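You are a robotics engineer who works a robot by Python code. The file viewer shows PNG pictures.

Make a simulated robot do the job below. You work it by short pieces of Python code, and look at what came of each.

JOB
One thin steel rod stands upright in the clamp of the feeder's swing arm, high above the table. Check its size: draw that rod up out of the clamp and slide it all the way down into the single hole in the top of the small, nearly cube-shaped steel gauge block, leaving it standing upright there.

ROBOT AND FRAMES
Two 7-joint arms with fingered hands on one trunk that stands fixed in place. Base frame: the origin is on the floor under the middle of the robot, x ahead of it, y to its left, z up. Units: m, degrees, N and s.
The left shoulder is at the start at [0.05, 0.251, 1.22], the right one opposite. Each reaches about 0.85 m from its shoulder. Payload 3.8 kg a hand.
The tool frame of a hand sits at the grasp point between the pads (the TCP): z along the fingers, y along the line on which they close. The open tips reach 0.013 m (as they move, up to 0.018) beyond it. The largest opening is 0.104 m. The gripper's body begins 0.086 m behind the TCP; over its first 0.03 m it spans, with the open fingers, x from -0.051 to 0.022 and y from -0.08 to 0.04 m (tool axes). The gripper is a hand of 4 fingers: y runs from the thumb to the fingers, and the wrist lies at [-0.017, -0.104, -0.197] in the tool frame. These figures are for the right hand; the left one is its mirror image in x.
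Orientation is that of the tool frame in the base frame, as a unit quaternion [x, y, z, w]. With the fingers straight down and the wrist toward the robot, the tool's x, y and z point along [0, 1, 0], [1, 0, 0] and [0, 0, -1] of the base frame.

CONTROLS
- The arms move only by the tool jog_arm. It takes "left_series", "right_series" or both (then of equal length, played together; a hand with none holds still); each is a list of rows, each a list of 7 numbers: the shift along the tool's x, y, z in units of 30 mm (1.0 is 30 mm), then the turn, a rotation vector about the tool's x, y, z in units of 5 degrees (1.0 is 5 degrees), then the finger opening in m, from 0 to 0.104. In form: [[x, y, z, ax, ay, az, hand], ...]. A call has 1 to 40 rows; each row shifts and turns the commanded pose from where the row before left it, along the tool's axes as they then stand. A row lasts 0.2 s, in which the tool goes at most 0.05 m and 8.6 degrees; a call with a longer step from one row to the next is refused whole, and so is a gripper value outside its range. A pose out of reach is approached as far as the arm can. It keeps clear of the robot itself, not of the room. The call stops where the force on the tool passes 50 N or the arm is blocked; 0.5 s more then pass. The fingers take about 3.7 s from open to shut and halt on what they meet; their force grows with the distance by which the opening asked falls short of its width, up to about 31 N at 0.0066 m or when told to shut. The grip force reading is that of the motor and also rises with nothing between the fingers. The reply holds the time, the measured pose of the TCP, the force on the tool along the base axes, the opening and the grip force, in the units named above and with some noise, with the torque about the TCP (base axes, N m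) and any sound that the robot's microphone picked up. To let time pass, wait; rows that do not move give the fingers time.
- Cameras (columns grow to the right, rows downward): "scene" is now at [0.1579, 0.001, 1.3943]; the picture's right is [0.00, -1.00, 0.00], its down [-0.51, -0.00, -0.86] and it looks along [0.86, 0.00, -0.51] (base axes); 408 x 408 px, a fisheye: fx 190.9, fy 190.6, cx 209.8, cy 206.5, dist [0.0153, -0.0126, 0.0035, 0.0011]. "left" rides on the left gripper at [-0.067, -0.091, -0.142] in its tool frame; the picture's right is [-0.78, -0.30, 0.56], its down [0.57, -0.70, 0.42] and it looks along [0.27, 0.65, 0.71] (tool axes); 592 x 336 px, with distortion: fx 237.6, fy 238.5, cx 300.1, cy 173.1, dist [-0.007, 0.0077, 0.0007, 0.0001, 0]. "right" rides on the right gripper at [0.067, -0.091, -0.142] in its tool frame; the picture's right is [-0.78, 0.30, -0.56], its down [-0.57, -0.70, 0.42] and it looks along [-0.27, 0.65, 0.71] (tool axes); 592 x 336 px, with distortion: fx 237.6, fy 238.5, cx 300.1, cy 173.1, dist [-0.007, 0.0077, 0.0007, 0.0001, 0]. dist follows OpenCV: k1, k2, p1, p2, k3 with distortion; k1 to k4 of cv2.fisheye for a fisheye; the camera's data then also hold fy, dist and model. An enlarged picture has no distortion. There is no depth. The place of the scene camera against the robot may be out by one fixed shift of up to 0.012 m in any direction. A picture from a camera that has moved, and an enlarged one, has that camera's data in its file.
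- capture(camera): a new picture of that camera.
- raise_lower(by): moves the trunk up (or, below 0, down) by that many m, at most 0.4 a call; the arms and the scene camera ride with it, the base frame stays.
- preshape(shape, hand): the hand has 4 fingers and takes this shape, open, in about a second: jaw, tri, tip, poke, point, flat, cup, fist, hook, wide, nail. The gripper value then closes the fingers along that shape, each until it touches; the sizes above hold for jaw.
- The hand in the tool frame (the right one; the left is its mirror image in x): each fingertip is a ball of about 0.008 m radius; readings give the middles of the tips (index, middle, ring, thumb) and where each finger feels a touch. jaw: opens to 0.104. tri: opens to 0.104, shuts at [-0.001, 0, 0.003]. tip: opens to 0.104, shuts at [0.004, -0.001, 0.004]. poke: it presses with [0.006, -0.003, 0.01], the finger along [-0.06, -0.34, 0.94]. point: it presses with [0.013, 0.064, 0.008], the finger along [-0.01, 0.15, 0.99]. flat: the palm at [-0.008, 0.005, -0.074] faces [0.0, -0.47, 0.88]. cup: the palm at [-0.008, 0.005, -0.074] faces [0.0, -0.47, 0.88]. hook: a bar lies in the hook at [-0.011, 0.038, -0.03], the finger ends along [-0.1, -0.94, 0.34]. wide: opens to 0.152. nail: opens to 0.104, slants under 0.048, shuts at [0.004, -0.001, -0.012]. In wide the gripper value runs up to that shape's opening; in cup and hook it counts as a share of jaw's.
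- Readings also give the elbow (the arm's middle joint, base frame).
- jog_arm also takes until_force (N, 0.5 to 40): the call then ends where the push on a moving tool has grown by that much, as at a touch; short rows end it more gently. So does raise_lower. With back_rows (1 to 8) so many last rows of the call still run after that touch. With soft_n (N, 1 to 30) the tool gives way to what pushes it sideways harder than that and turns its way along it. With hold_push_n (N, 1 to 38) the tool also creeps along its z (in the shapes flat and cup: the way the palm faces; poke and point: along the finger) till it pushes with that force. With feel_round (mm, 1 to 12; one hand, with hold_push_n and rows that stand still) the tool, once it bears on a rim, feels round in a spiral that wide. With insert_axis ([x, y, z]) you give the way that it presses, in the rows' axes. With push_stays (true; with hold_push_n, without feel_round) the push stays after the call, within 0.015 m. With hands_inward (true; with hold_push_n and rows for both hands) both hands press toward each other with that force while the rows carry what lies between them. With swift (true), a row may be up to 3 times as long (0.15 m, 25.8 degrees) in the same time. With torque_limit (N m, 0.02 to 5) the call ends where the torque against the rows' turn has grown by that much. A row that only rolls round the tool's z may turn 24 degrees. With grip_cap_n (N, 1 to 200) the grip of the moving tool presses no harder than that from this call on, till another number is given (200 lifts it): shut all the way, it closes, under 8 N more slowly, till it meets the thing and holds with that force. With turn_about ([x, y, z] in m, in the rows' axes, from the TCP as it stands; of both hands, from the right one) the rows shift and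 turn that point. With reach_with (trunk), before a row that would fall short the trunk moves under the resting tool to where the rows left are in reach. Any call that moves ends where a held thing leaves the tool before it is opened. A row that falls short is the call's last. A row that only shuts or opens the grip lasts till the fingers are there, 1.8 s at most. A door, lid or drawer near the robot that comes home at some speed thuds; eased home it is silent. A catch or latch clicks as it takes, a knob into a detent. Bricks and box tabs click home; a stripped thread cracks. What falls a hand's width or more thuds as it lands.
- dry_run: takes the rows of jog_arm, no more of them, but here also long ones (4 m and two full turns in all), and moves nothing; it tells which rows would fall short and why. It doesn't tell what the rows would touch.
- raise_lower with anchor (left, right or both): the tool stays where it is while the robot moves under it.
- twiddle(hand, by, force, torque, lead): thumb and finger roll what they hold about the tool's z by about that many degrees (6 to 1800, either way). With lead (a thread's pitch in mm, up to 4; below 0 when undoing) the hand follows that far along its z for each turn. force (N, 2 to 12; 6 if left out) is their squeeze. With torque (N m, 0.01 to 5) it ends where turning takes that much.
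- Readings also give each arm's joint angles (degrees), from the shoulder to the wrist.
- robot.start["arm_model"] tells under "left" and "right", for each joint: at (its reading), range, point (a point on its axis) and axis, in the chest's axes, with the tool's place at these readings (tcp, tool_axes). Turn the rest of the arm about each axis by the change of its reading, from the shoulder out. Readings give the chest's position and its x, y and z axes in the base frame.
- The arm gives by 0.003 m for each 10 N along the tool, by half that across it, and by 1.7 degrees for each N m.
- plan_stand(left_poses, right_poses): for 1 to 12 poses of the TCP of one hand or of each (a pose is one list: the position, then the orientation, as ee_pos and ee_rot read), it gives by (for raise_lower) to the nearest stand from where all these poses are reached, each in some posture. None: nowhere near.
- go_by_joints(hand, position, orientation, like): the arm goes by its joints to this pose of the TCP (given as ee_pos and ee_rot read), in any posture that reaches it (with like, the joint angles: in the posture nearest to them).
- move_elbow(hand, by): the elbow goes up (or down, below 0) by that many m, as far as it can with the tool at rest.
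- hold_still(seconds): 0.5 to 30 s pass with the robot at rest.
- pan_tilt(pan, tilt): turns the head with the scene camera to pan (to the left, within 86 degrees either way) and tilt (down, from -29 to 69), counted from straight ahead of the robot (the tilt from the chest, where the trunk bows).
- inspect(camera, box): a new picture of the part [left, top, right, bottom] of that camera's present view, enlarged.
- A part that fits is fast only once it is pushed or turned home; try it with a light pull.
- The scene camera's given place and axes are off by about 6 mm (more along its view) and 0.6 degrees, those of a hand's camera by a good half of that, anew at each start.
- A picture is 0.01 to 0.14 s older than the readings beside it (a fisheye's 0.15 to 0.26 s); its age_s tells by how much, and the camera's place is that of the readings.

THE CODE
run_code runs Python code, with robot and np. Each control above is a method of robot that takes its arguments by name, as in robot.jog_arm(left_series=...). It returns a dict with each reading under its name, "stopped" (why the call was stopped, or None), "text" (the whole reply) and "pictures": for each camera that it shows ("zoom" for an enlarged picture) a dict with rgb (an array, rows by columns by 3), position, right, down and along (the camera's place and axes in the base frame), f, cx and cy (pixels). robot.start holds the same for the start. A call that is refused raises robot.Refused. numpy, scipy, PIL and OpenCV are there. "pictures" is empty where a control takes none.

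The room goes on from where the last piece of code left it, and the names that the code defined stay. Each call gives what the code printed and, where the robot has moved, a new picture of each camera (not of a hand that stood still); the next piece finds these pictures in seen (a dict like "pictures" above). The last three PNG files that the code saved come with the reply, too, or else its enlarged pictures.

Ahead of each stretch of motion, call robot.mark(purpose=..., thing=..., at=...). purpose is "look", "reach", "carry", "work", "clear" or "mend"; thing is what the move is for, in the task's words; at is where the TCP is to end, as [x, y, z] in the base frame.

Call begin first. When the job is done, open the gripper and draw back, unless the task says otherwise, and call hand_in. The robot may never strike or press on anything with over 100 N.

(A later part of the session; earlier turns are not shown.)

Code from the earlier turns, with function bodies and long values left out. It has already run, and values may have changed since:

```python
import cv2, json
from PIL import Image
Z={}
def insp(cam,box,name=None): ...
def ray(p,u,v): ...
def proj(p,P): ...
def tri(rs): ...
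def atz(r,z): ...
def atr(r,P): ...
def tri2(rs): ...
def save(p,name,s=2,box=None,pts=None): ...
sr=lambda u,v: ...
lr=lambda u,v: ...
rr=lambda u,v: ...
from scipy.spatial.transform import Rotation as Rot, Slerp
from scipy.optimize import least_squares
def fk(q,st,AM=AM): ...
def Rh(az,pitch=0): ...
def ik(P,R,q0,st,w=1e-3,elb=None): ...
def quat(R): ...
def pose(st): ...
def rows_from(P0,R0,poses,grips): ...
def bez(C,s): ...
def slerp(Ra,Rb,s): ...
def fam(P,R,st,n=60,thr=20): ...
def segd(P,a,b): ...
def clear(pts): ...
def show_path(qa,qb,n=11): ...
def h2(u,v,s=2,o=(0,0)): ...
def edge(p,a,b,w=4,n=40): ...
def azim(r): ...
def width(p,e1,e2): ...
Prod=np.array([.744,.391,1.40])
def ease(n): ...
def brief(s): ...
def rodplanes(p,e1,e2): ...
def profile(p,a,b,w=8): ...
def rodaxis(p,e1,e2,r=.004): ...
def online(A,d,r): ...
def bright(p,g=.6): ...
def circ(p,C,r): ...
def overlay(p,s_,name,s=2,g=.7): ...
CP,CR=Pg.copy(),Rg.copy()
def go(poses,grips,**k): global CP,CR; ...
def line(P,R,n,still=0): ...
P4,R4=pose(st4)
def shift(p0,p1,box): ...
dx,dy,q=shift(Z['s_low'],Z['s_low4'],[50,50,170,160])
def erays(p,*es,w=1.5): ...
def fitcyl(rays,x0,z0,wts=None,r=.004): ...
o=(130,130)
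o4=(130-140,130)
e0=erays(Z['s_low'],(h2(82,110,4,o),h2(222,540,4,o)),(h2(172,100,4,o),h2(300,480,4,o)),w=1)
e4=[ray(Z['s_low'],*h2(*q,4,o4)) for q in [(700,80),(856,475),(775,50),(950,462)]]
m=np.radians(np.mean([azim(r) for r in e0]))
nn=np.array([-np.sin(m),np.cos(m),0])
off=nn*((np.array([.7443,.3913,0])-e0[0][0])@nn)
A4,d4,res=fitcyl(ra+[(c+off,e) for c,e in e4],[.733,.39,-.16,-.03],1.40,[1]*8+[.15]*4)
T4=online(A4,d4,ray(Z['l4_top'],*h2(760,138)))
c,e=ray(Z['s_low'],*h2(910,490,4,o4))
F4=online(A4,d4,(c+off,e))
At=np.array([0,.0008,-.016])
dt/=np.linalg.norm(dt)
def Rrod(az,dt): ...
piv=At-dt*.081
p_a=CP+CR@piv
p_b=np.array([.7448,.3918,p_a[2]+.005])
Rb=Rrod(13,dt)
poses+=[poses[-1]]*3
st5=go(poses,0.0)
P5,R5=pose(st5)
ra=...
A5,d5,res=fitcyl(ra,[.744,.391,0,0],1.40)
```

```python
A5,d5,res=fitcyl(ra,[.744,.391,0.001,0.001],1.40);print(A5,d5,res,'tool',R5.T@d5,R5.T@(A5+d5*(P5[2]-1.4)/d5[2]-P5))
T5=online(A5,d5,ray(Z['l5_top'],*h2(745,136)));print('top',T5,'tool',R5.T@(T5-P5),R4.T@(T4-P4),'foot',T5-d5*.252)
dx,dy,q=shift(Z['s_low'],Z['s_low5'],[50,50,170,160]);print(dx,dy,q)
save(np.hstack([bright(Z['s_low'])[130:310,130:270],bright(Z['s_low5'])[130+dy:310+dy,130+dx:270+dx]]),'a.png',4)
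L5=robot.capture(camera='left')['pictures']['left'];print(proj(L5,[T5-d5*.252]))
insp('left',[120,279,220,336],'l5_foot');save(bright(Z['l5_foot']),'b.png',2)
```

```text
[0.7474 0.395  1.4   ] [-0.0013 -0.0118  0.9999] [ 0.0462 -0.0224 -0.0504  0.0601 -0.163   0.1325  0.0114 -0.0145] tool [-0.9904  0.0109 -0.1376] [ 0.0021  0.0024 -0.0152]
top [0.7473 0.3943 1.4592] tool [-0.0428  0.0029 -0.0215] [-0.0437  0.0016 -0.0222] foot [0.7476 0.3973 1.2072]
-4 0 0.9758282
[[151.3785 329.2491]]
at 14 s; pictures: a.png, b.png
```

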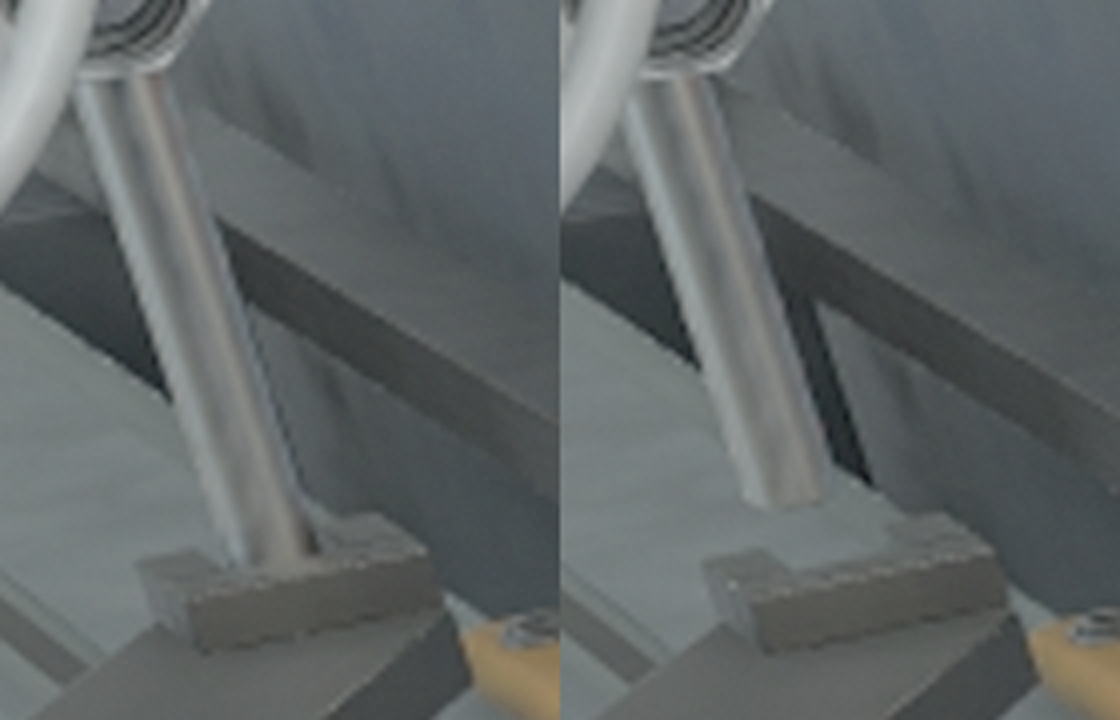

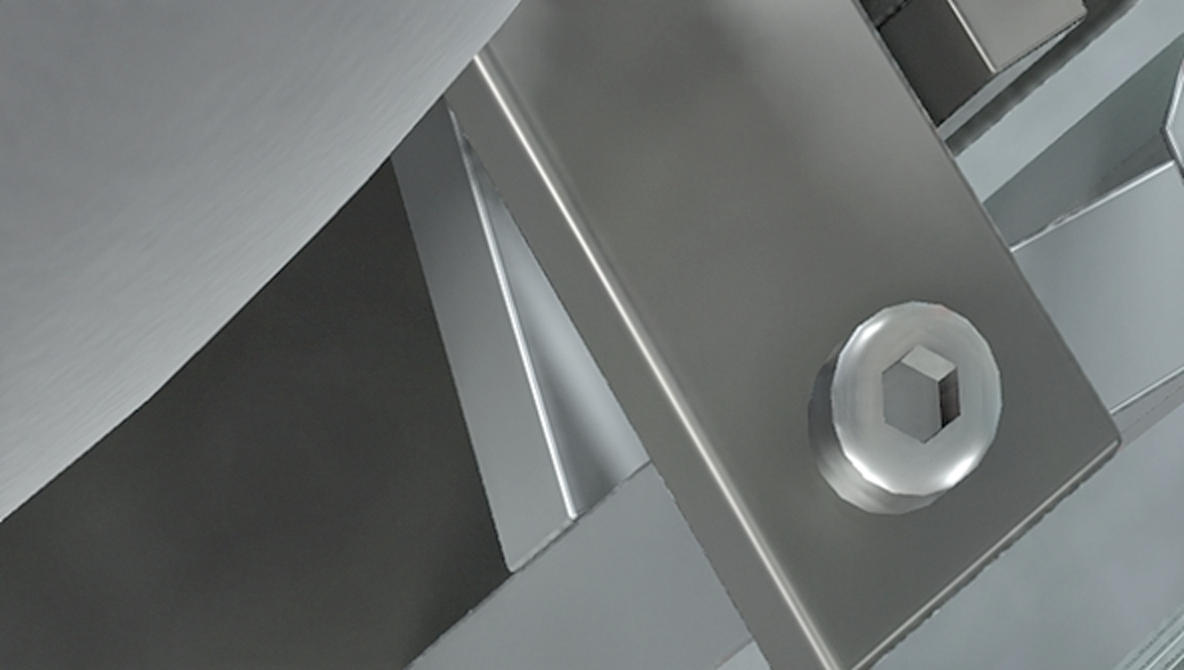

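```python
print(CP,P5)
b0=CP.copy();sh=np.array([-.0027,-.003,0])
poses=[(b0+sh*a_+[0,0,-z],CR) for a_,z in [(.4,.0005),(.8,.002),(1,.004),(1,.006),(1,.0075)]+[(1,z) for z in np.arange(.0082,.0118,.0005)]]
poses+=[poses[-1]]*3
robot.mark(purpose='mend',thing='steel rod',at=poses[-1][0].tolist())
st6=go(poses,0.0,until_force=3);brief(st6)
insp('left',[270,160,370,217],'l6_top');insp('left',[185,240,285,297],'l6_clamp')
insp('scene',[90,145,120,180],'s_low6');insp('right',[0,0,50,40],'r_low6')
save(Z['l6_top'],'a.png',2);save(bright(Z['l6_clamp']),'b.png',2)
save(np.hstack([Z['s_low6']['rgb'][:335],Z['r_low6']['rgb'][:335]]),'c.png',1.2)
```

```text
[0.7604 0.3946 1.4126] [0.7629 0.3959 1.4139]
stopped None t 17.0
  left_ee_pos: [0.758, 0.3926, 1.4007]
  left_ee_rot: [-0.076, 0.75, 0.081, 0.653]
  left_contact_force: [0.1, -0.7, 1.1]
  left_mean force: [0.74, -1.01, 1.33]
  left_moment: [-0.01, 0.02, -0.01]
  left_gripper_width: 0.0001
  left_grasp_force: 24.7
  left_fingertips: [[-0.0064, 0.0027, 0.0038], [0.0109, 0.004, 0.0019], [0.0304, 0.0033, -0.0024], [0.0022, -0.0018, 0.0013]]
  left_touch: [[-0.0079, 0.0054, -0.0191], -, -, [0.0009, -0.0029, -0.0184]]
  left_joint angles: [131.1, 22.8, -127.6, 59.4, -135.3, 75.9, -7.9]
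  left_elbow: [0.3061, 0.3523, 1.3883]
  left joints allow a turn about the tool's z of: [50.0, -80.0]
  chest position: [0.0341, 0.0003, 1.221]
at 17 s; pictures: scene, left, a.png, b.png, c.png
```

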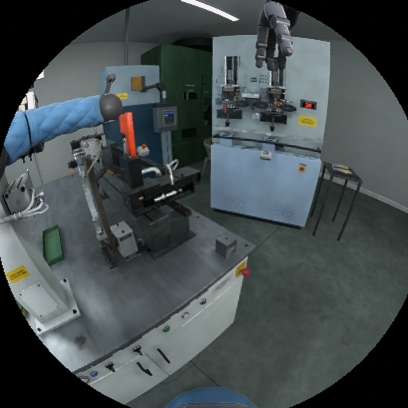

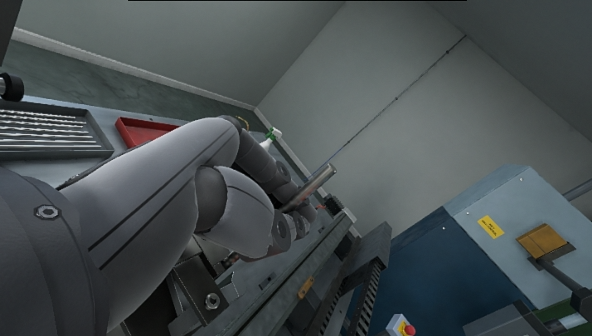

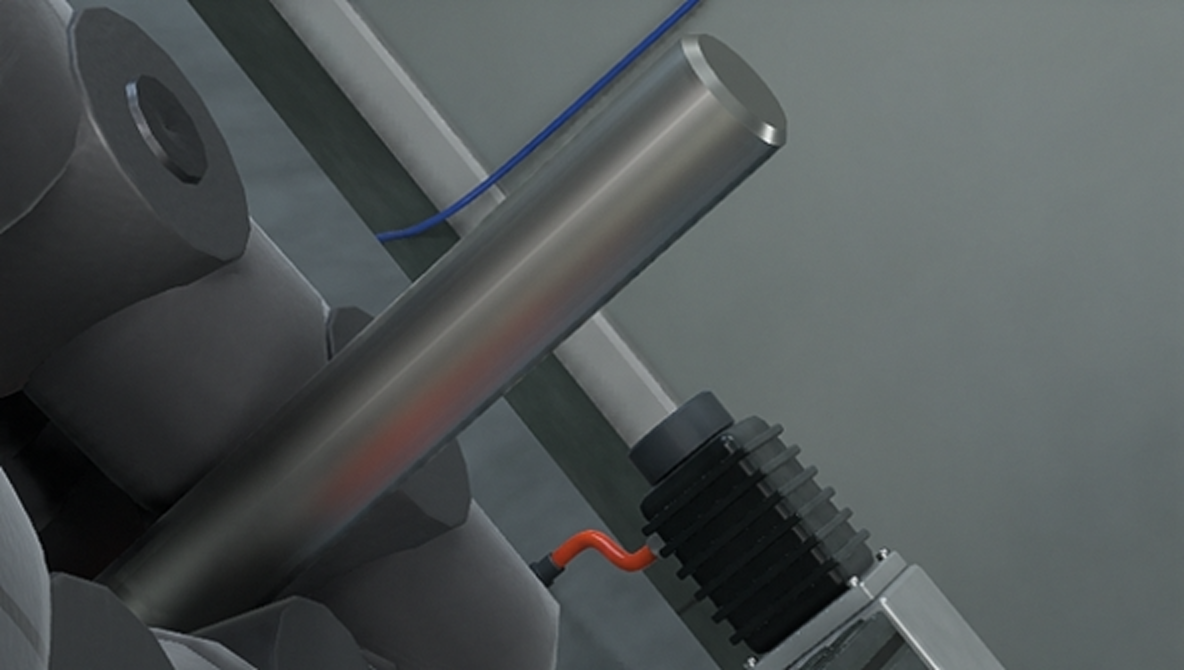

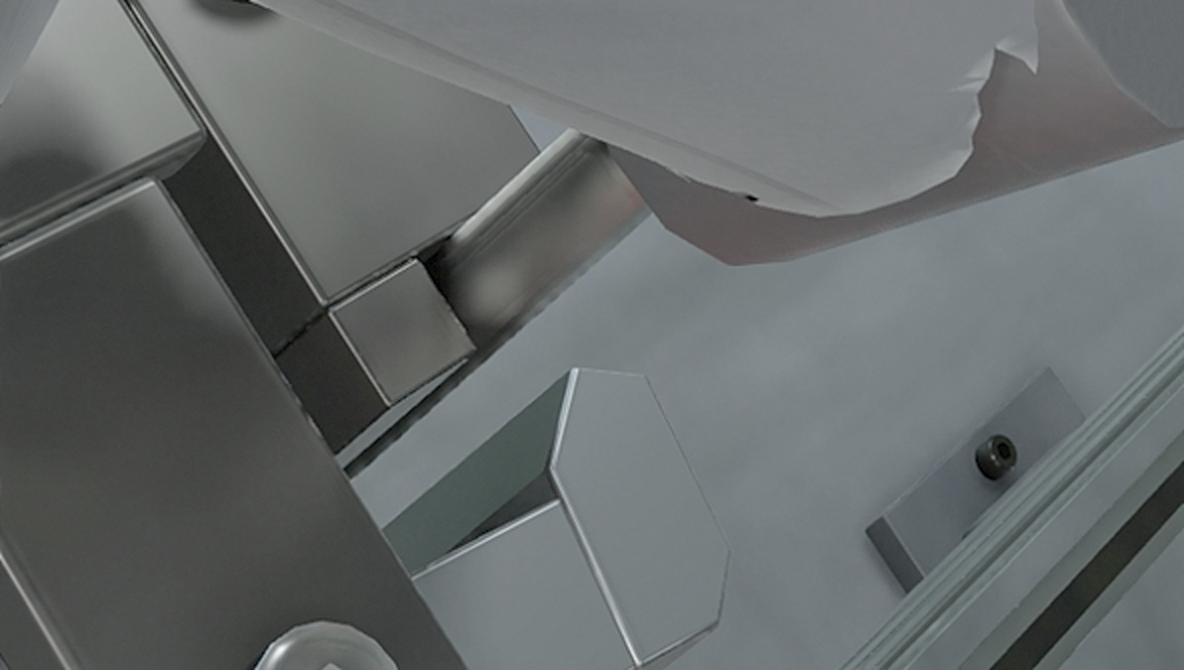

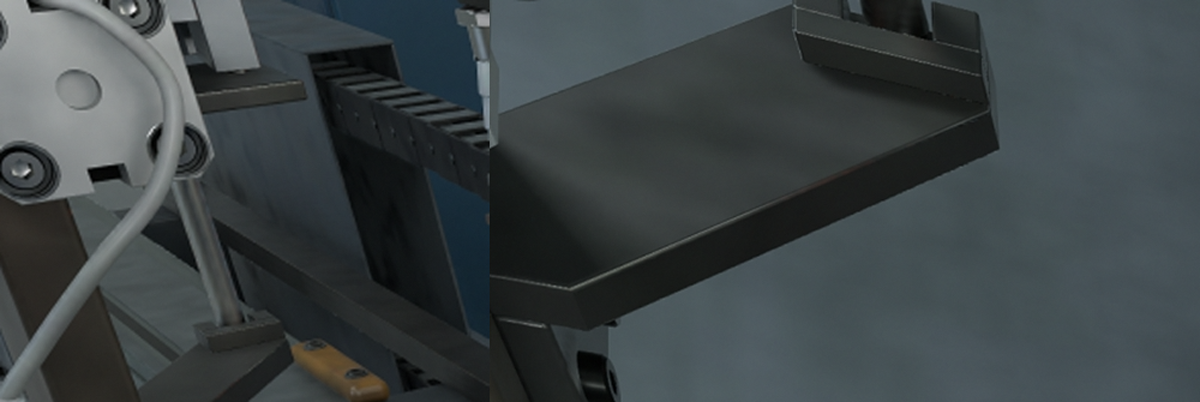

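```python
P6,R6=pose(st6)
ra=erays(Z['l6_top'],(h2(672,47),h2(350,340)),(h2(772,155),h2(400,487)))+erays(Z['l6_clamp'],(h2(562,134),h2(456,232)),(h2(640,220),h2(362,470)))
A6,d6,res=fitcyl(ra,[.74,.391,0.001,0.001],1.40);print(A6,d6,res,'tool',R6.T@d6,R6.T@(A6+d6*(P6[2]-1.4)/d6[2]-P6))
T6=online(A6,d6,ray(Z['l6_top'],*h2(742,80)));print('top',T6,'tool',R6.T@(T6-P6),'foot',T6-d6*.252,'notch',T6-d6*.122)
dx,dy,q=shift(Z['s_low'],Z['s_low6'],[50,50,170,160]);print(dx,dy,q)
save(np.hstack([bright(Z['s_low'])[130:310,130:270],bright(Z['s_low6'])[130+dy:310+dy,130+dx:270+dx]]),'a.png',4)
save(np.vstack([bright(Z[k],.5)[:80,240:440] for k in ('r_low','r_low5','r_low6')]),'b.png',4)
insp('scene',[75,90,125,150],'s_rod6');save(np.hstack([Z['s_rod2']['rgb'][200:340,170:290],Z['s_rod6']['rgb'][200:340,170:290]]),'c.png',4)
```

```text
[0.7411 0.3896 1.4   ] [-0.0157 -0.0037  0.9999] [-0.0775  0.0974  0.0128 -0.0105 -0.0031 -0.0189 -0.0111  0.0109] tool [-0.9883  0.022  -0.1511] [ 0.0023  0.0007 -0.017 ]
top [0.7404 0.3894 1.45  ] tool [-0.0464  0.0018 -0.0244] foot [0.7443 0.3903 1.198 ] notch [0.7423 0.3898 1.328 ]
-5 0 0.97990894
at 17 s; pictures: a.png, b.png, c.png
```

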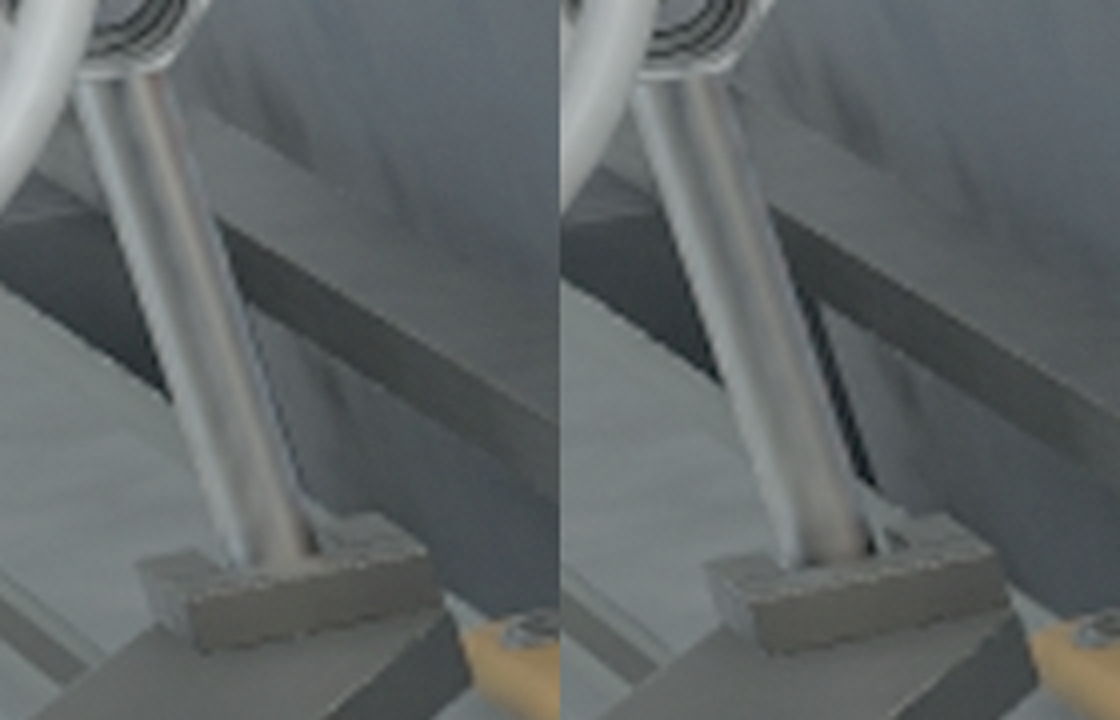

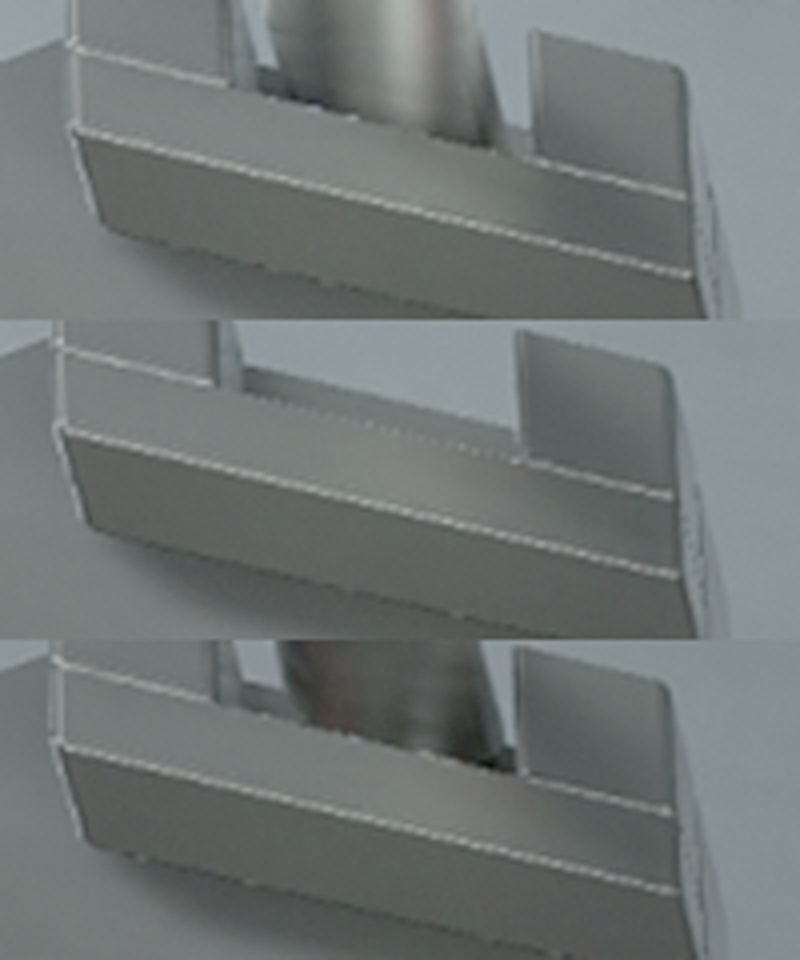

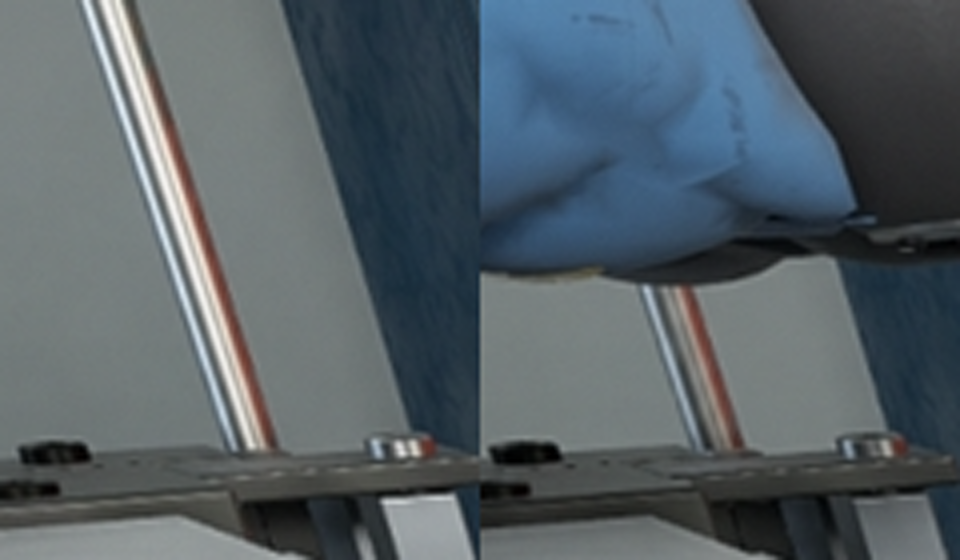

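```python
def reg(p0,p1,box,s=8):
    up=lambda p:cv2.resize(bright(p),None,fx=s,fy=s,interpolation=cv2.INTER_CUBIC)
    a,b=up(p0),up(p1);m=10*s;x0,y0,x1,y1=[v*s for v in box];ya=max(0,y0-m)
    r=cv2.matchTemplate(np.ascontiguousarray(b[ya:y1+m,x0-m:x1+m]),np.ascontiguousarray(a[y0:y1,x0:x1]),cv2.TM_CCOEFF_NORMED)
    y,x=np.unravel_index(r.argmax(),r.shape);dx,dy=(x-m)/s,(y+ya-y0)/s
    q=dict(p0);q['rgb']=cv2.warpAffine(p1['rgb'],np.array([[1,0,-dx],[0,1,-dy]]),p1['rgb'].shape[1::-1],flags=cv2.INTER_CUBIC);print('reg',dx,dy,r.max());return q
def avg(cam,box,name,n=5):
    ps=[insp(cam,box) for _ in range(n)];q=dict(ps[0]);q['rgb']=np.mean([p['rgb'] for p in ps],0).round().astype(np.uint8)
    for k in ('position','right','down','along'): q[k]=np.mean([p[k] for p in ps],0)
    Z[name]=q;return q
avg('scene',[90,145,120,180],'s_low6');avg('right',[0,0,50,40],'r_low6')
s6=reg(Z['s_low'],Z['s_low6'],[150,275,250,330]);s5=reg(Z['s_low'],Z['s_low5'],[150,275,250,330]);r6=reg(Z['r_low'],Z['r_low6'],[372,12,440,135])
save(np.hstack([bright(p)[220:300,160:245] for p in (Z['s_low'],s6)]),'a.png',7)
save(np.vstack([bright(p,.5)[:50,280:400] for p in (Z['r_low'],r6)]),'b.png',8)
for nm,p in (('start',Z['s_low']),('now',s6)):
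    for v in (160,200,240,260):
        print(nm,v,p['rgb'][v,int(145+(v-160)*.32):int(182+(v-160)*.32)].mean(1).astype(int).tolist())
for nm,p in (('start',Z['r_low']),('now',r6)):
    for v in (3,12): print(nm,v,p['rgb'][v,300:322].mean(1).astype(int).tolist(),p['rgb'][v,352:374].mean(1).astype(int).tolist())
print(Z['s_low']['f'],Z['r_low']['f'])
```

```text
reg -3.125 0.125 0.9898737
reg -2.5 -0.125 0.9892853
reg -3.625 -6.0 0.9742607
start 160 [55, 51, 49, 47, 57, 75, 90, 106, 114, 114, 101, 87, 72, 65, 61, 60, 59, 63, 70, 75, 81, 90, 100, 98, 89, 78, 68, 66, 71, 75, 72, 66, 63, 63, 64, 63, 65]
start 200 [29, 28, 29, 30, 24, 30, 62, 87, 96, 107, 108, 99, 86, 77, 67, 62, 57, 58, 61, 67, 72, 77, 83, 91, 88, 80, 71, 66, 68, 71, 71, 52, 24, 15, 21, 22, 22]
start 240 [72, 71, 71, 72, 72, 70, 75, 85, 93, 98, 100, 95, 85, 76, 70, 67, 68, 69, 72, 75, 76, 74, 81, 85, 87, 80, 71, 64, 62, 64, 58, 47, 44, 46, 47, 47, 46]
start 260 [76, 77, 75, 76, 74, 75, 84, 94, 97, 96, 98, 93, 83, 76, 71, 68, 67, 69, 70, 72, 74, 79, 85, 86, 81, 73, 61, 53, 45, 43, 47, 57, 62, 67, 64, 61, 59]
now 160 [61, 62, 76, 93, 100, 103, 103, 96, 85, 75, 66, 59, 54, 51, 57, 63, 70, 76, 80, 85, 85, 77, 70, 67, 67, 70, 70, 65, 54, 51, 54, 55, 57, 58, 57, 57, 57]
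now 200 [22, 23, 21, 37, 75, 103, 104, 104, 98, 88, 76, 69, 64, 60, 55, 55, 58, 62, 65, 71, 75, 75, 72, 66, 61, 61, 66, 66, 51, 35, 22, 18, 21, 21, 21, 20, 20]
now 240 [71, 71, 72, 75, 84, 94, 97, 97, 97, 93, 83, 76, 70, 66, 66, 68, 70, 71, 73, 74, 77, 76, 72, 68, 64, 60, 65, 71, 55, 30, 18, 12, 7, 20, 40, 47, 47]
now 260 [75, 75, 76, 78, 83, 90, 94, 94, 91, 82, 69, 62, 59, 60, 62, 65, 66, 67, 66, 69, 71, 71, 67, 61, 53, 45, 39, 42, 56, 68, 70, 68, 67, 65, 64, 61, 59]
start 3 [71, 83, 99, 99, 100, 109, 94, 75, 66, 59, 56, 54, 51, 48, 43, 41, 38, 35, 36, 34, 34, 37] [61, 68, 76, 83, 92, 92, 86, 95, 101, 99, 99, 98, 99, 99, 99, 97, 97, 98, 97, 97, 97, 97]
start 12 [61, 56, 51, 61, 92, 101, 99, 96, 69, 45, 44, 43, 40, 39, 38, 36, 34, 31, 31, 30, 29, 30] [53, 58, 61, 67, 72, 73, 73, 67, 55, 73, 98, 100, 97, 97, 98, 96, 98, 97, 99, 92, 68, 79]
now 3 [0, 0, 0, 0, 0, 0, 0, 0, 0, 0, 0, 0, 0, 0, 0, 0, 0, 0, 0, 0, 0, 0] [0, 0, 0, 0, 0, 0, 0, 0, 0, 0, 0, 0, 0, 0, 0, 0, 0, 0, 0, 0, 0, 0]
now 12 [48, 45, 47, 66, 87, 93, 90, 90, 90, 90, 90, 91, 85, 64, 37, 22, 19, 20, 20, 18, 18, 17] [31, 30, 30, 29, 27, 25, 24, 24, 23, 23, 25, 27, 37, 67, 90, 92, 90, 91, 90, 71, 40, 40]
1522.0 1979.1
at 17 s; pictures: a.png, b.png
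```

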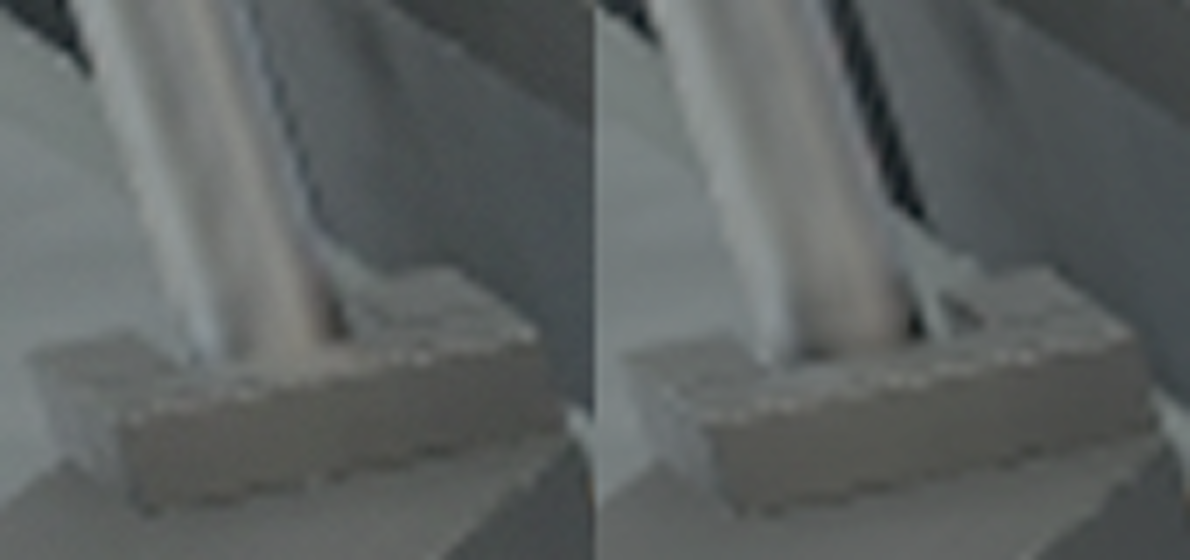

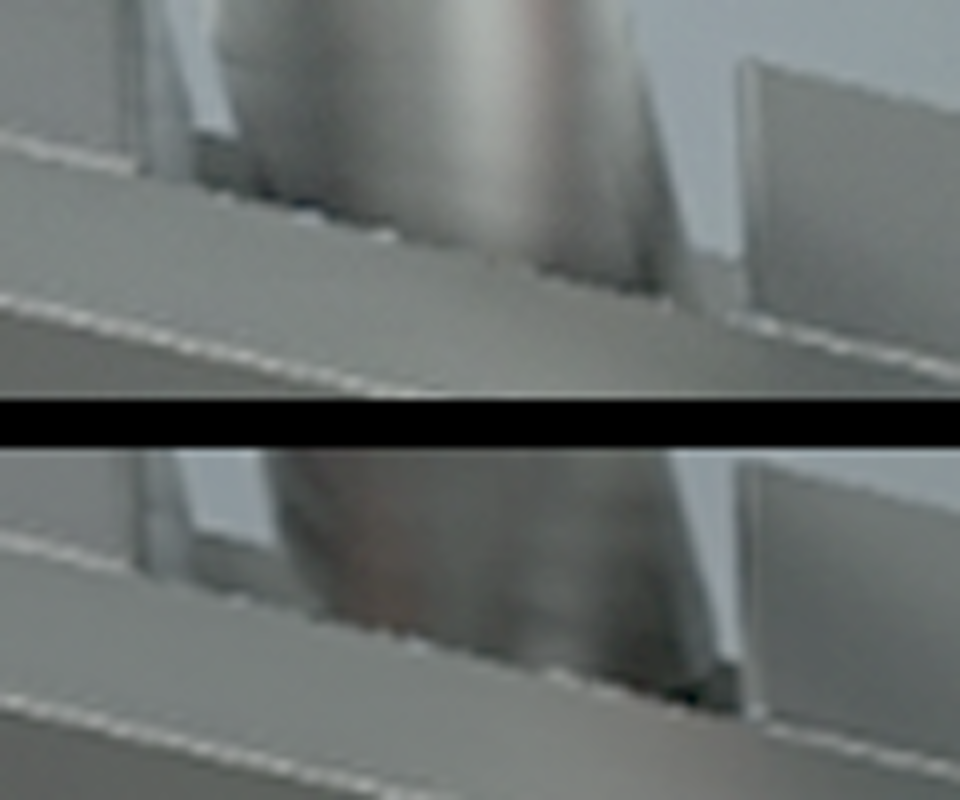

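```python
out=np.array([1,1,0])/2**.5;lft=np.array([-1,1,0])/2**.5
Pn=np.array([.7435,.3912,1.325]);b0,Rb0=CP.copy(),CR.copy()
poses=[]
for ang,dz,du in [(0,.0008,-.0004),(.2,.0016,-.0008),(.8,.002,-.001),(1.6,.002,-.001),(2.2,.002,-.001),(2.4,.0016,-.001),(2.4,.0008,-.001),(2.4,.0002,-.001)]:
    Q=Rot.from_rotvec(lft*np.radians(ang)).as_matrix()
    poses.append((Pn+Q@(b0-Pn)+[0,0,dz]+lft*du,Q@Rb0))
poses+=[poses[-1]]*3
print(poses[-1][0]-b0)
robot.mark(purpose='mend',thing='steel rod',at=poses[-1][0].tolist())
st7=go(poses,0.0);brief(st7)
insp('left',[270,160,370,217],'l7_top');insp('left',[185,240,285,297],'l7_clamp')
avg('scene',[90,145,120,180],'s_low7');avg('right',[0,0,50,40],'r_low7')
def footview(k):
    s6=reg(Z['s_low'],Z['s_low'+k],[150,275,250,330]);r6=reg(Z['r_low'],Z['r_low'+k],[372,12,440,135])
    a=cv2.resize(np.hstack([bright(p)[220:300,160:245] for p in (Z['s_low'],s6)]),None,fx=6,fy=6,interpolation=cv2.INTER_CUBIC)
    b=cv2.resize(np.hstack([bright(p,.5)[:50,280:400] for p in (Z['r_low'],r6)]),(1020,212),interpolation=cv2.INTER_CUBIC)
    Image.fromarray(np.vstack([a,b])).save('c.png')
    for nm,p in (('start',Z['s_low']),('now',s6)):
        for v in (160,200,260): print(nm,v,p['rgb'][v,int(145+(v-160)*.32):int(182+(v-160)*.32)].mean(1).astype(int).tolist())
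    for nm,p in (('start',Z['r_low']),('now',r6)):
        for v in (12,): print(nm,v,p['rgb'][v,300:322].mean(1).astype(int).tolist(),p['rgb'][v,352:374].mean(1).astype(int).tolist())
save(Z['l7_top'],'a.png',2);save(bright(Z['l7_clamp']),'b.png',2);footview('7')
```

```text
[ 0.0029  0.0015 -0.0003]
stopped None t 19.3
  left_ee_pos: [0.7619, 0.3918, 1.4014]
  left_ee_rot: [-0.085, 0.76, 0.074, 0.641]
  left_contact_force: [0.9, 0.6, 0.1]
  left_mean force: [-0.05, 0.15, 0.08]
  left_moment: [0.01, 0.0, 0.03]
  left_gripper_width: 0.0001
  left_grasp_force: 24.9
  left_fingertips: [[-0.0064, 0.0027, 0.0038], [0.0108, 0.0044, 0.0023], [0.0304, 0.0033, -0.0024], [0.0022, -0.0018, 0.0013]]
  left_touch: [[-0.008, 0.005, -0.0199], -, -, [0.0004, -0.003, -0.0186]]
  left_joint angles: [130.6, 21.9, -126.5, 56.3, -132.9, 75.3, -10.9]
  left_elbow: [0.3084, 0.3485, 1.3858]
  left joints allow a turn about the tool's z of: [50.0, -50.0]
  chest position: [0.034, 0.0006, 1.221]
reg -2.25 0.125 0.9900582
reg -3.0 -4.875 0.9803707
start 160 [55, 51, 49, 47, 57, 75, 90, 106, 114, 114, 101, 87, 72, 65, 61, 60, 59, 63, 70, 75, 81, 90, 100, 98, 89, 78, 68, 66, 71, 75, 72, 66, 63, 63, 64, 63, 65]
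start 200 [29, 28, 29, 30, 24, 30, 62, 87, 96, 107, 108, 99, 86, 77, 67, 62, 57, 58, 61, 67, 72, 77, 83, 91, 88, 80, 71, 66, 68, 71, 71, 52, 24, 15, 21, 22, 22]
start 260 [76, 77, 75, 76, 74, 75, 84, 94, 97, 96, 98, 93, 83, 76, 71, 68, 67, 69, 70, 72, 74, 79, 85, 86, 81, 73, 61, 53, 45, 43, 47, 57, 62, 67, 64, 61, 59]
now 160 [92, 107, 109, 111, 106, 92, 78, 71, 65, 60, 54, 53, 58, 64, 72, 79, 87, 89, 85, 75, 67, 62, 61, 61, 59, 53, 47, 48, 52, 54, 56, 56, 57, 57, 57, 57, 58]
now 200 [41, 70, 98, 106, 105, 103, 94, 81, 71, 63, 58, 56, 57, 62, 66, 68, 73, 78, 80, 77, 71, 66, 62, 70, 74, 59, 36, 21, 19, 23, 23, 21, 21, 20, 20, 20, 21]
now 260 [81, 89, 92, 96, 97, 92, 82, 72, 65, 61, 60, 60, 62, 63, 65, 67, 69, 69, 66, 60, 53, 48, 44, 46, 53, 62, 69, 70, 70, 70, 69, 66, 65, 63, 61, 60, 58]
start 12 [61, 56, 51, 61, 92, 101, 99, 96, 69, 45, 44, 43, 40, 39, 38, 36, 34, 31, 31, 30, 29, 30] [53, 58, 61, 67, 72, 73, 73, 67, 55, 73, 98, 100, 97, 97, 98, 96, 98, 97, 99, 92, 68, 79]
now 12 [27, 27, 20, 51, 92, 98, 85, 42, 18, 13, 10, 10, 14, 16, 17, 18, 19, 22, 23, 25, 27, 28] [27, 30, 34, 38, 43, 46, 46, 58, 89, 94, 90, 89, 91, 90, 90, 91, 90, 91, 93, 73, 46, 44]
at 19 s; pictures: scene, left, a.png, b.png, c.png
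```

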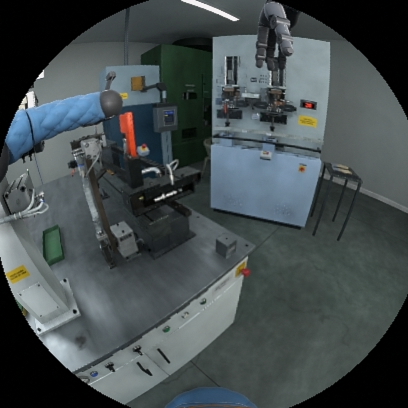

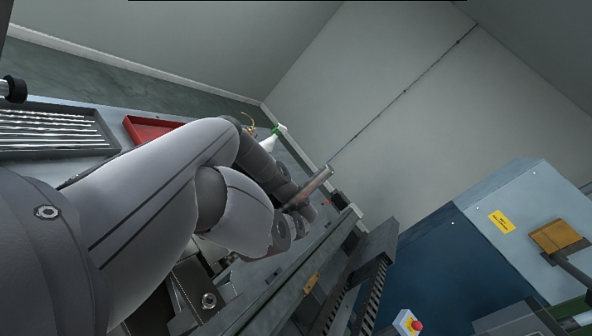

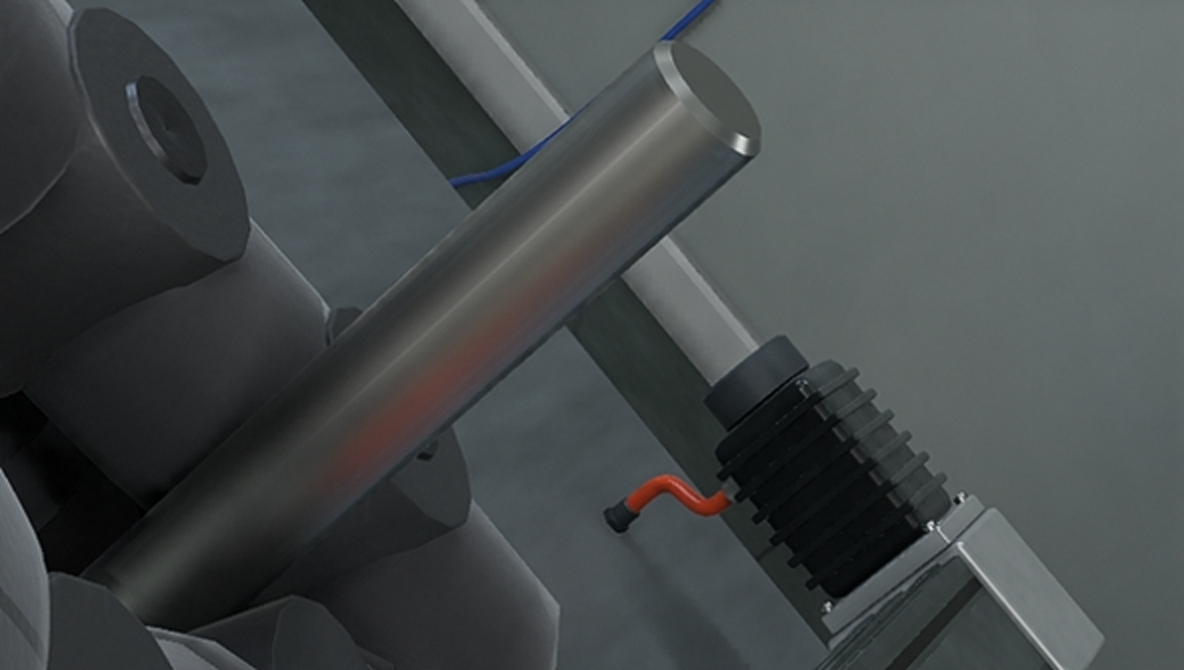

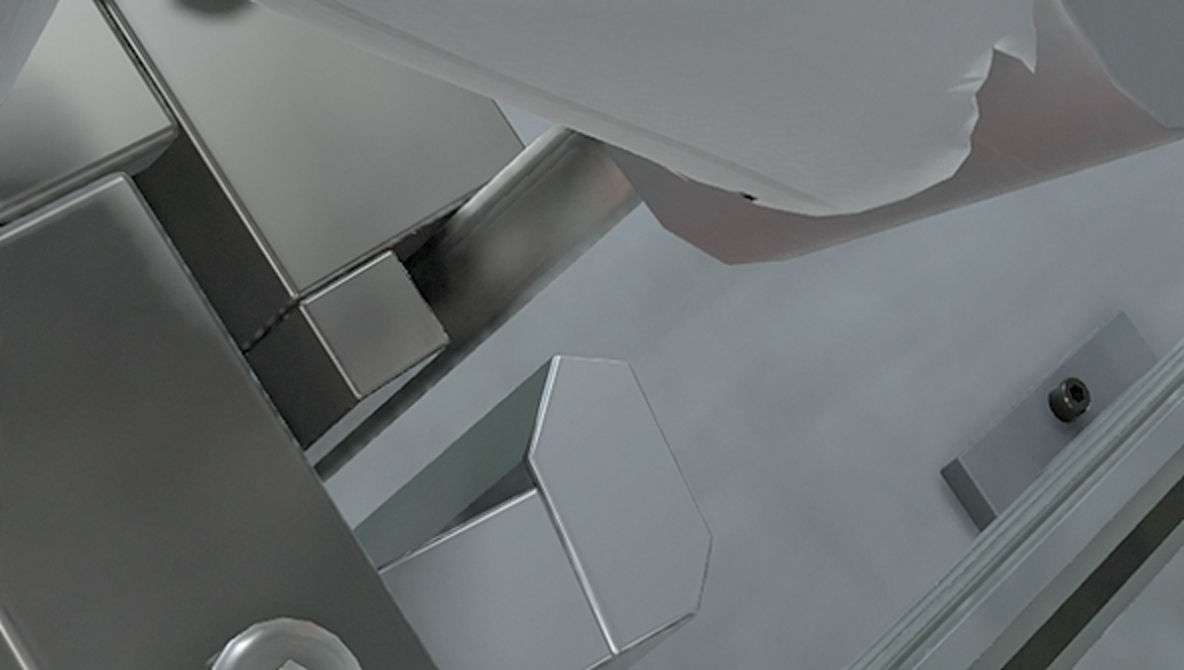

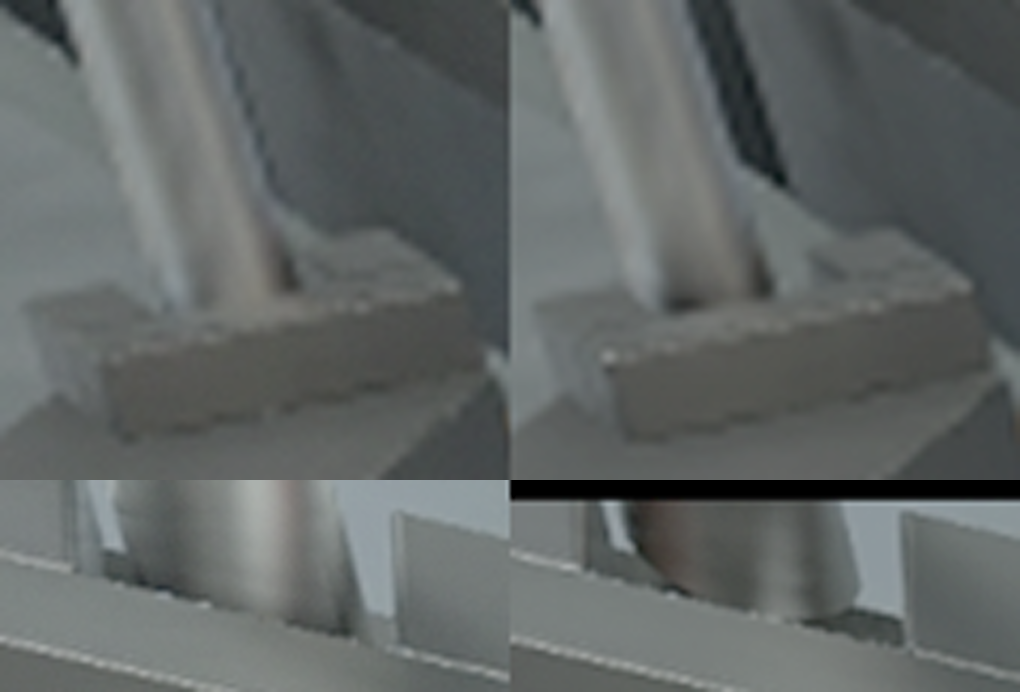

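```python
P7,R7=pose(st7)
H=np.array([.7443,.3913,0])
def uv(P): return np.round([(P-H)@lft*1000,(P-H)@out*1000,P[2]*1000],1)
def topfit(p,e1,e2,top,foot):
    ra=erays(p,e1,e2)
    def f(x):
        T=np.array([x[0],x[1],1.45]);d=(T-foot)/np.linalg.norm(T-foot)
        return [1000*(abs((c-T)@np.cross(d,e))/np.linalg.norm(np.cross(d,e))-.004) for c,e in ra]
    c,e=ray(p,*top);x0=(c+e*.152)[:2];s=least_squares(f,x0,x_scale=.001);T=np.r_[s.x,1.45];d=(T-foot)/np.linalg.norm(T-foot)
    return online(T,d,(c,e)),d,s.fun
F7=H+out*.0053+lft*.0008+[0,0,1.198]
T7,d7,res=topfit(Z['l7_top'],(h2(645,53),h2(350,320)),(h2(747,164),h2(380,492)),h2(716,88),F7);print(uv(T7),res,'notch',uv(T7-d7*.122),'tool',R7.T@(T7-P7),R7.T@d7,R7.T@(T7-d7*.046-P7))
F6=H+out*.0046-lft*.0002+[0,0,1.198]
T6,d6,res=topfit(Z['l6_top'],(h2(672,47),h2(350,340)),(h2(772,155),h2(400,487)),h2(742,80),F6);print(uv(T6),res,'notch',uv(T6-d6*.122),'tool',R6.T@(T6-P6),R6.T@d6,R6.T@(T6-d6*.046-P6))
print(CP,P7)
```

```text
[  -0.    -1.9 1449.3] [-0.0419  0.0457  0.007  -0.0085] notch [   0.4    1.6 1327.4] tool [-0.0441  0.0025 -0.0267] [-0.9816 -0.0146 -0.1905] [ 0.0011  0.0032 -0.0179]
[   1.4   -4.6 1450.1] [-0.1037  0.1125 -0.0073  0.0051] notch [   0.6   -0.1 1328.2] tool [-0.0464  0.0016 -0.0248] [-0.9856  0.0081 -0.1689] [-0.0011  0.0012 -0.017 ]
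[0.7607 0.3931 1.4006] [0.7619 0.3918 1.4014]
at 19 s; pictures: none, as the robot has not moved
```

```python
tgt=CP+np.array([.0019,.0014,0])
robot.mark(purpose='mend',thing='steel rod',at=tgt.tolist())
st8=go(line(tgt,CR,2,5),0.0,grip_cap_n=200);brief(st8)
insp('left',[270,160,370,217],'l8_top');insp('left',[185,240,285,297],'l8_clamp')
avg('scene',[90,145,120,180],'s_low8');avg('right',[0,0,50,40],'r_low8')
save(Z['l8_top'],'a.png',2);save(bright(Z['l8_clamp']),'b.png',2);footview('8')
```

```text
stopped None t 20.8
  left_ee_pos: [0.7622, 0.395, 1.3999]
  left_ee_rot: [-0.085, 0.76, 0.073, 0.641]
  left_contact_force: [-0.1, 0.0, 1.2]
  left_mean force: [0.61, -0.64, 1.02]
  left_moment: [-0.04, 0.0, 0.0]
  left_gripper_width: 0.0001
  left_grasp_force: 30.8
  left_fingertips: [[-0.0064, 0.0027, 0.0038], [0.0109, 0.0048, 0.0038], [0.0301, 0.0013, -0.0022], [0.0021, -0.0016, -0.0005]]
  left_touch: [[-0.0077, 0.0062, -0.0207], -, [0.0309, 0.0032, -0.011], [0.0009, -0.0031, -0.0199]]
  left_joint angles: [130.3, 21.8, -126.4, 55.7, -132.9, 74.9, -11.1]
  left_elbow: [0.3095, 0.3505, 1.3848]
  left joints allow a turn about the tool's z of: [50.0, -50.0]
  chest position: [0.034, 0.0004, 1.221]
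reg -2.375 0.25 0.9895405
reg -2.75 -5.75 0.97908485
start 160 [55, 51, 49, 47, 57, 75, 90, 106, 114, 114, 101, 87, 72, 65, 61, 60, 59, 63, 70, 75, 81, 90, 100, 98, 89, 78, 68, 66, 71, 75, 72, 66, 63, 63, 64, 63, 65]
start 200 [29, 28, 29, 30, 24, 30, 62, 87, 96, 107, 108, 99, 86, 77, 67, 62, 57, 58, 61, 67, 72, 77, 83, 91, 88, 80, 71, 66, 68, 71, 71, 52, 24, 15, 21, 22, 22]
start 260 [76, 77, 75, 76, 74, 75, 84, 94, 97, 96, 98, 93, 83, 76, 71, 68, 67, 69, 70, 72, 74, 79, 85, 86, 81, 73, 61, 53, 45, 43, 47, 57, 62, 67, 64, 61, 59]
now 160 [93, 108, 114, 113, 105, 90, 78, 70, 65, 60, 55, 55, 60, 66, 73, 82, 89, 91, 85, 74, 68, 66, 67, 67, 64, 56, 47, 47, 51, 53, 55, 56, 56, 56, 56, 57, 57]
now 200 [41, 69, 95, 106, 107, 103, 94, 82, 72, 64, 59, 59, 60, 63, 68, 70, 75, 81, 83, 78, 72, 66, 61, 68, 75, 58, 31, 22, 21, 21, 21, 21, 21, 21, 21, 20, 20]
now 260 [78, 83, 88, 93, 96, 92, 83, 74, 66, 59, 56, 57, 61, 65, 68, 70, 72, 72, 70, 63, 56, 51, 49, 48, 51, 58, 67, 72, 70, 69, 68, 66, 64, 61, 61, 60, 58]
start 12 [61, 56, 51, 61, 92, 101, 99, 96, 69, 45, 44, 43, 40, 39, 38, 36, 34, 31, 31, 30, 29, 30] [53, 58, 61, 67, 72, 73, 73, 67, 55, 73, 98, 100, 97, 97, 98, 96, 98, 97, 99, 92, 68, 79]
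now 12 [37, 35, 34, 65, 95, 97, 91, 74, 55, 36, 23, 14, 8, 5, 6, 11, 15, 19, 23, 26, 28, 31] [26, 28, 31, 35, 39, 43, 47, 57, 79, 95, 95, 92, 93, 92, 92, 92, 92, 93, 92, 70, 44, 43]
at 21 s; pictures: scene, a.png, b.png, c.png
```

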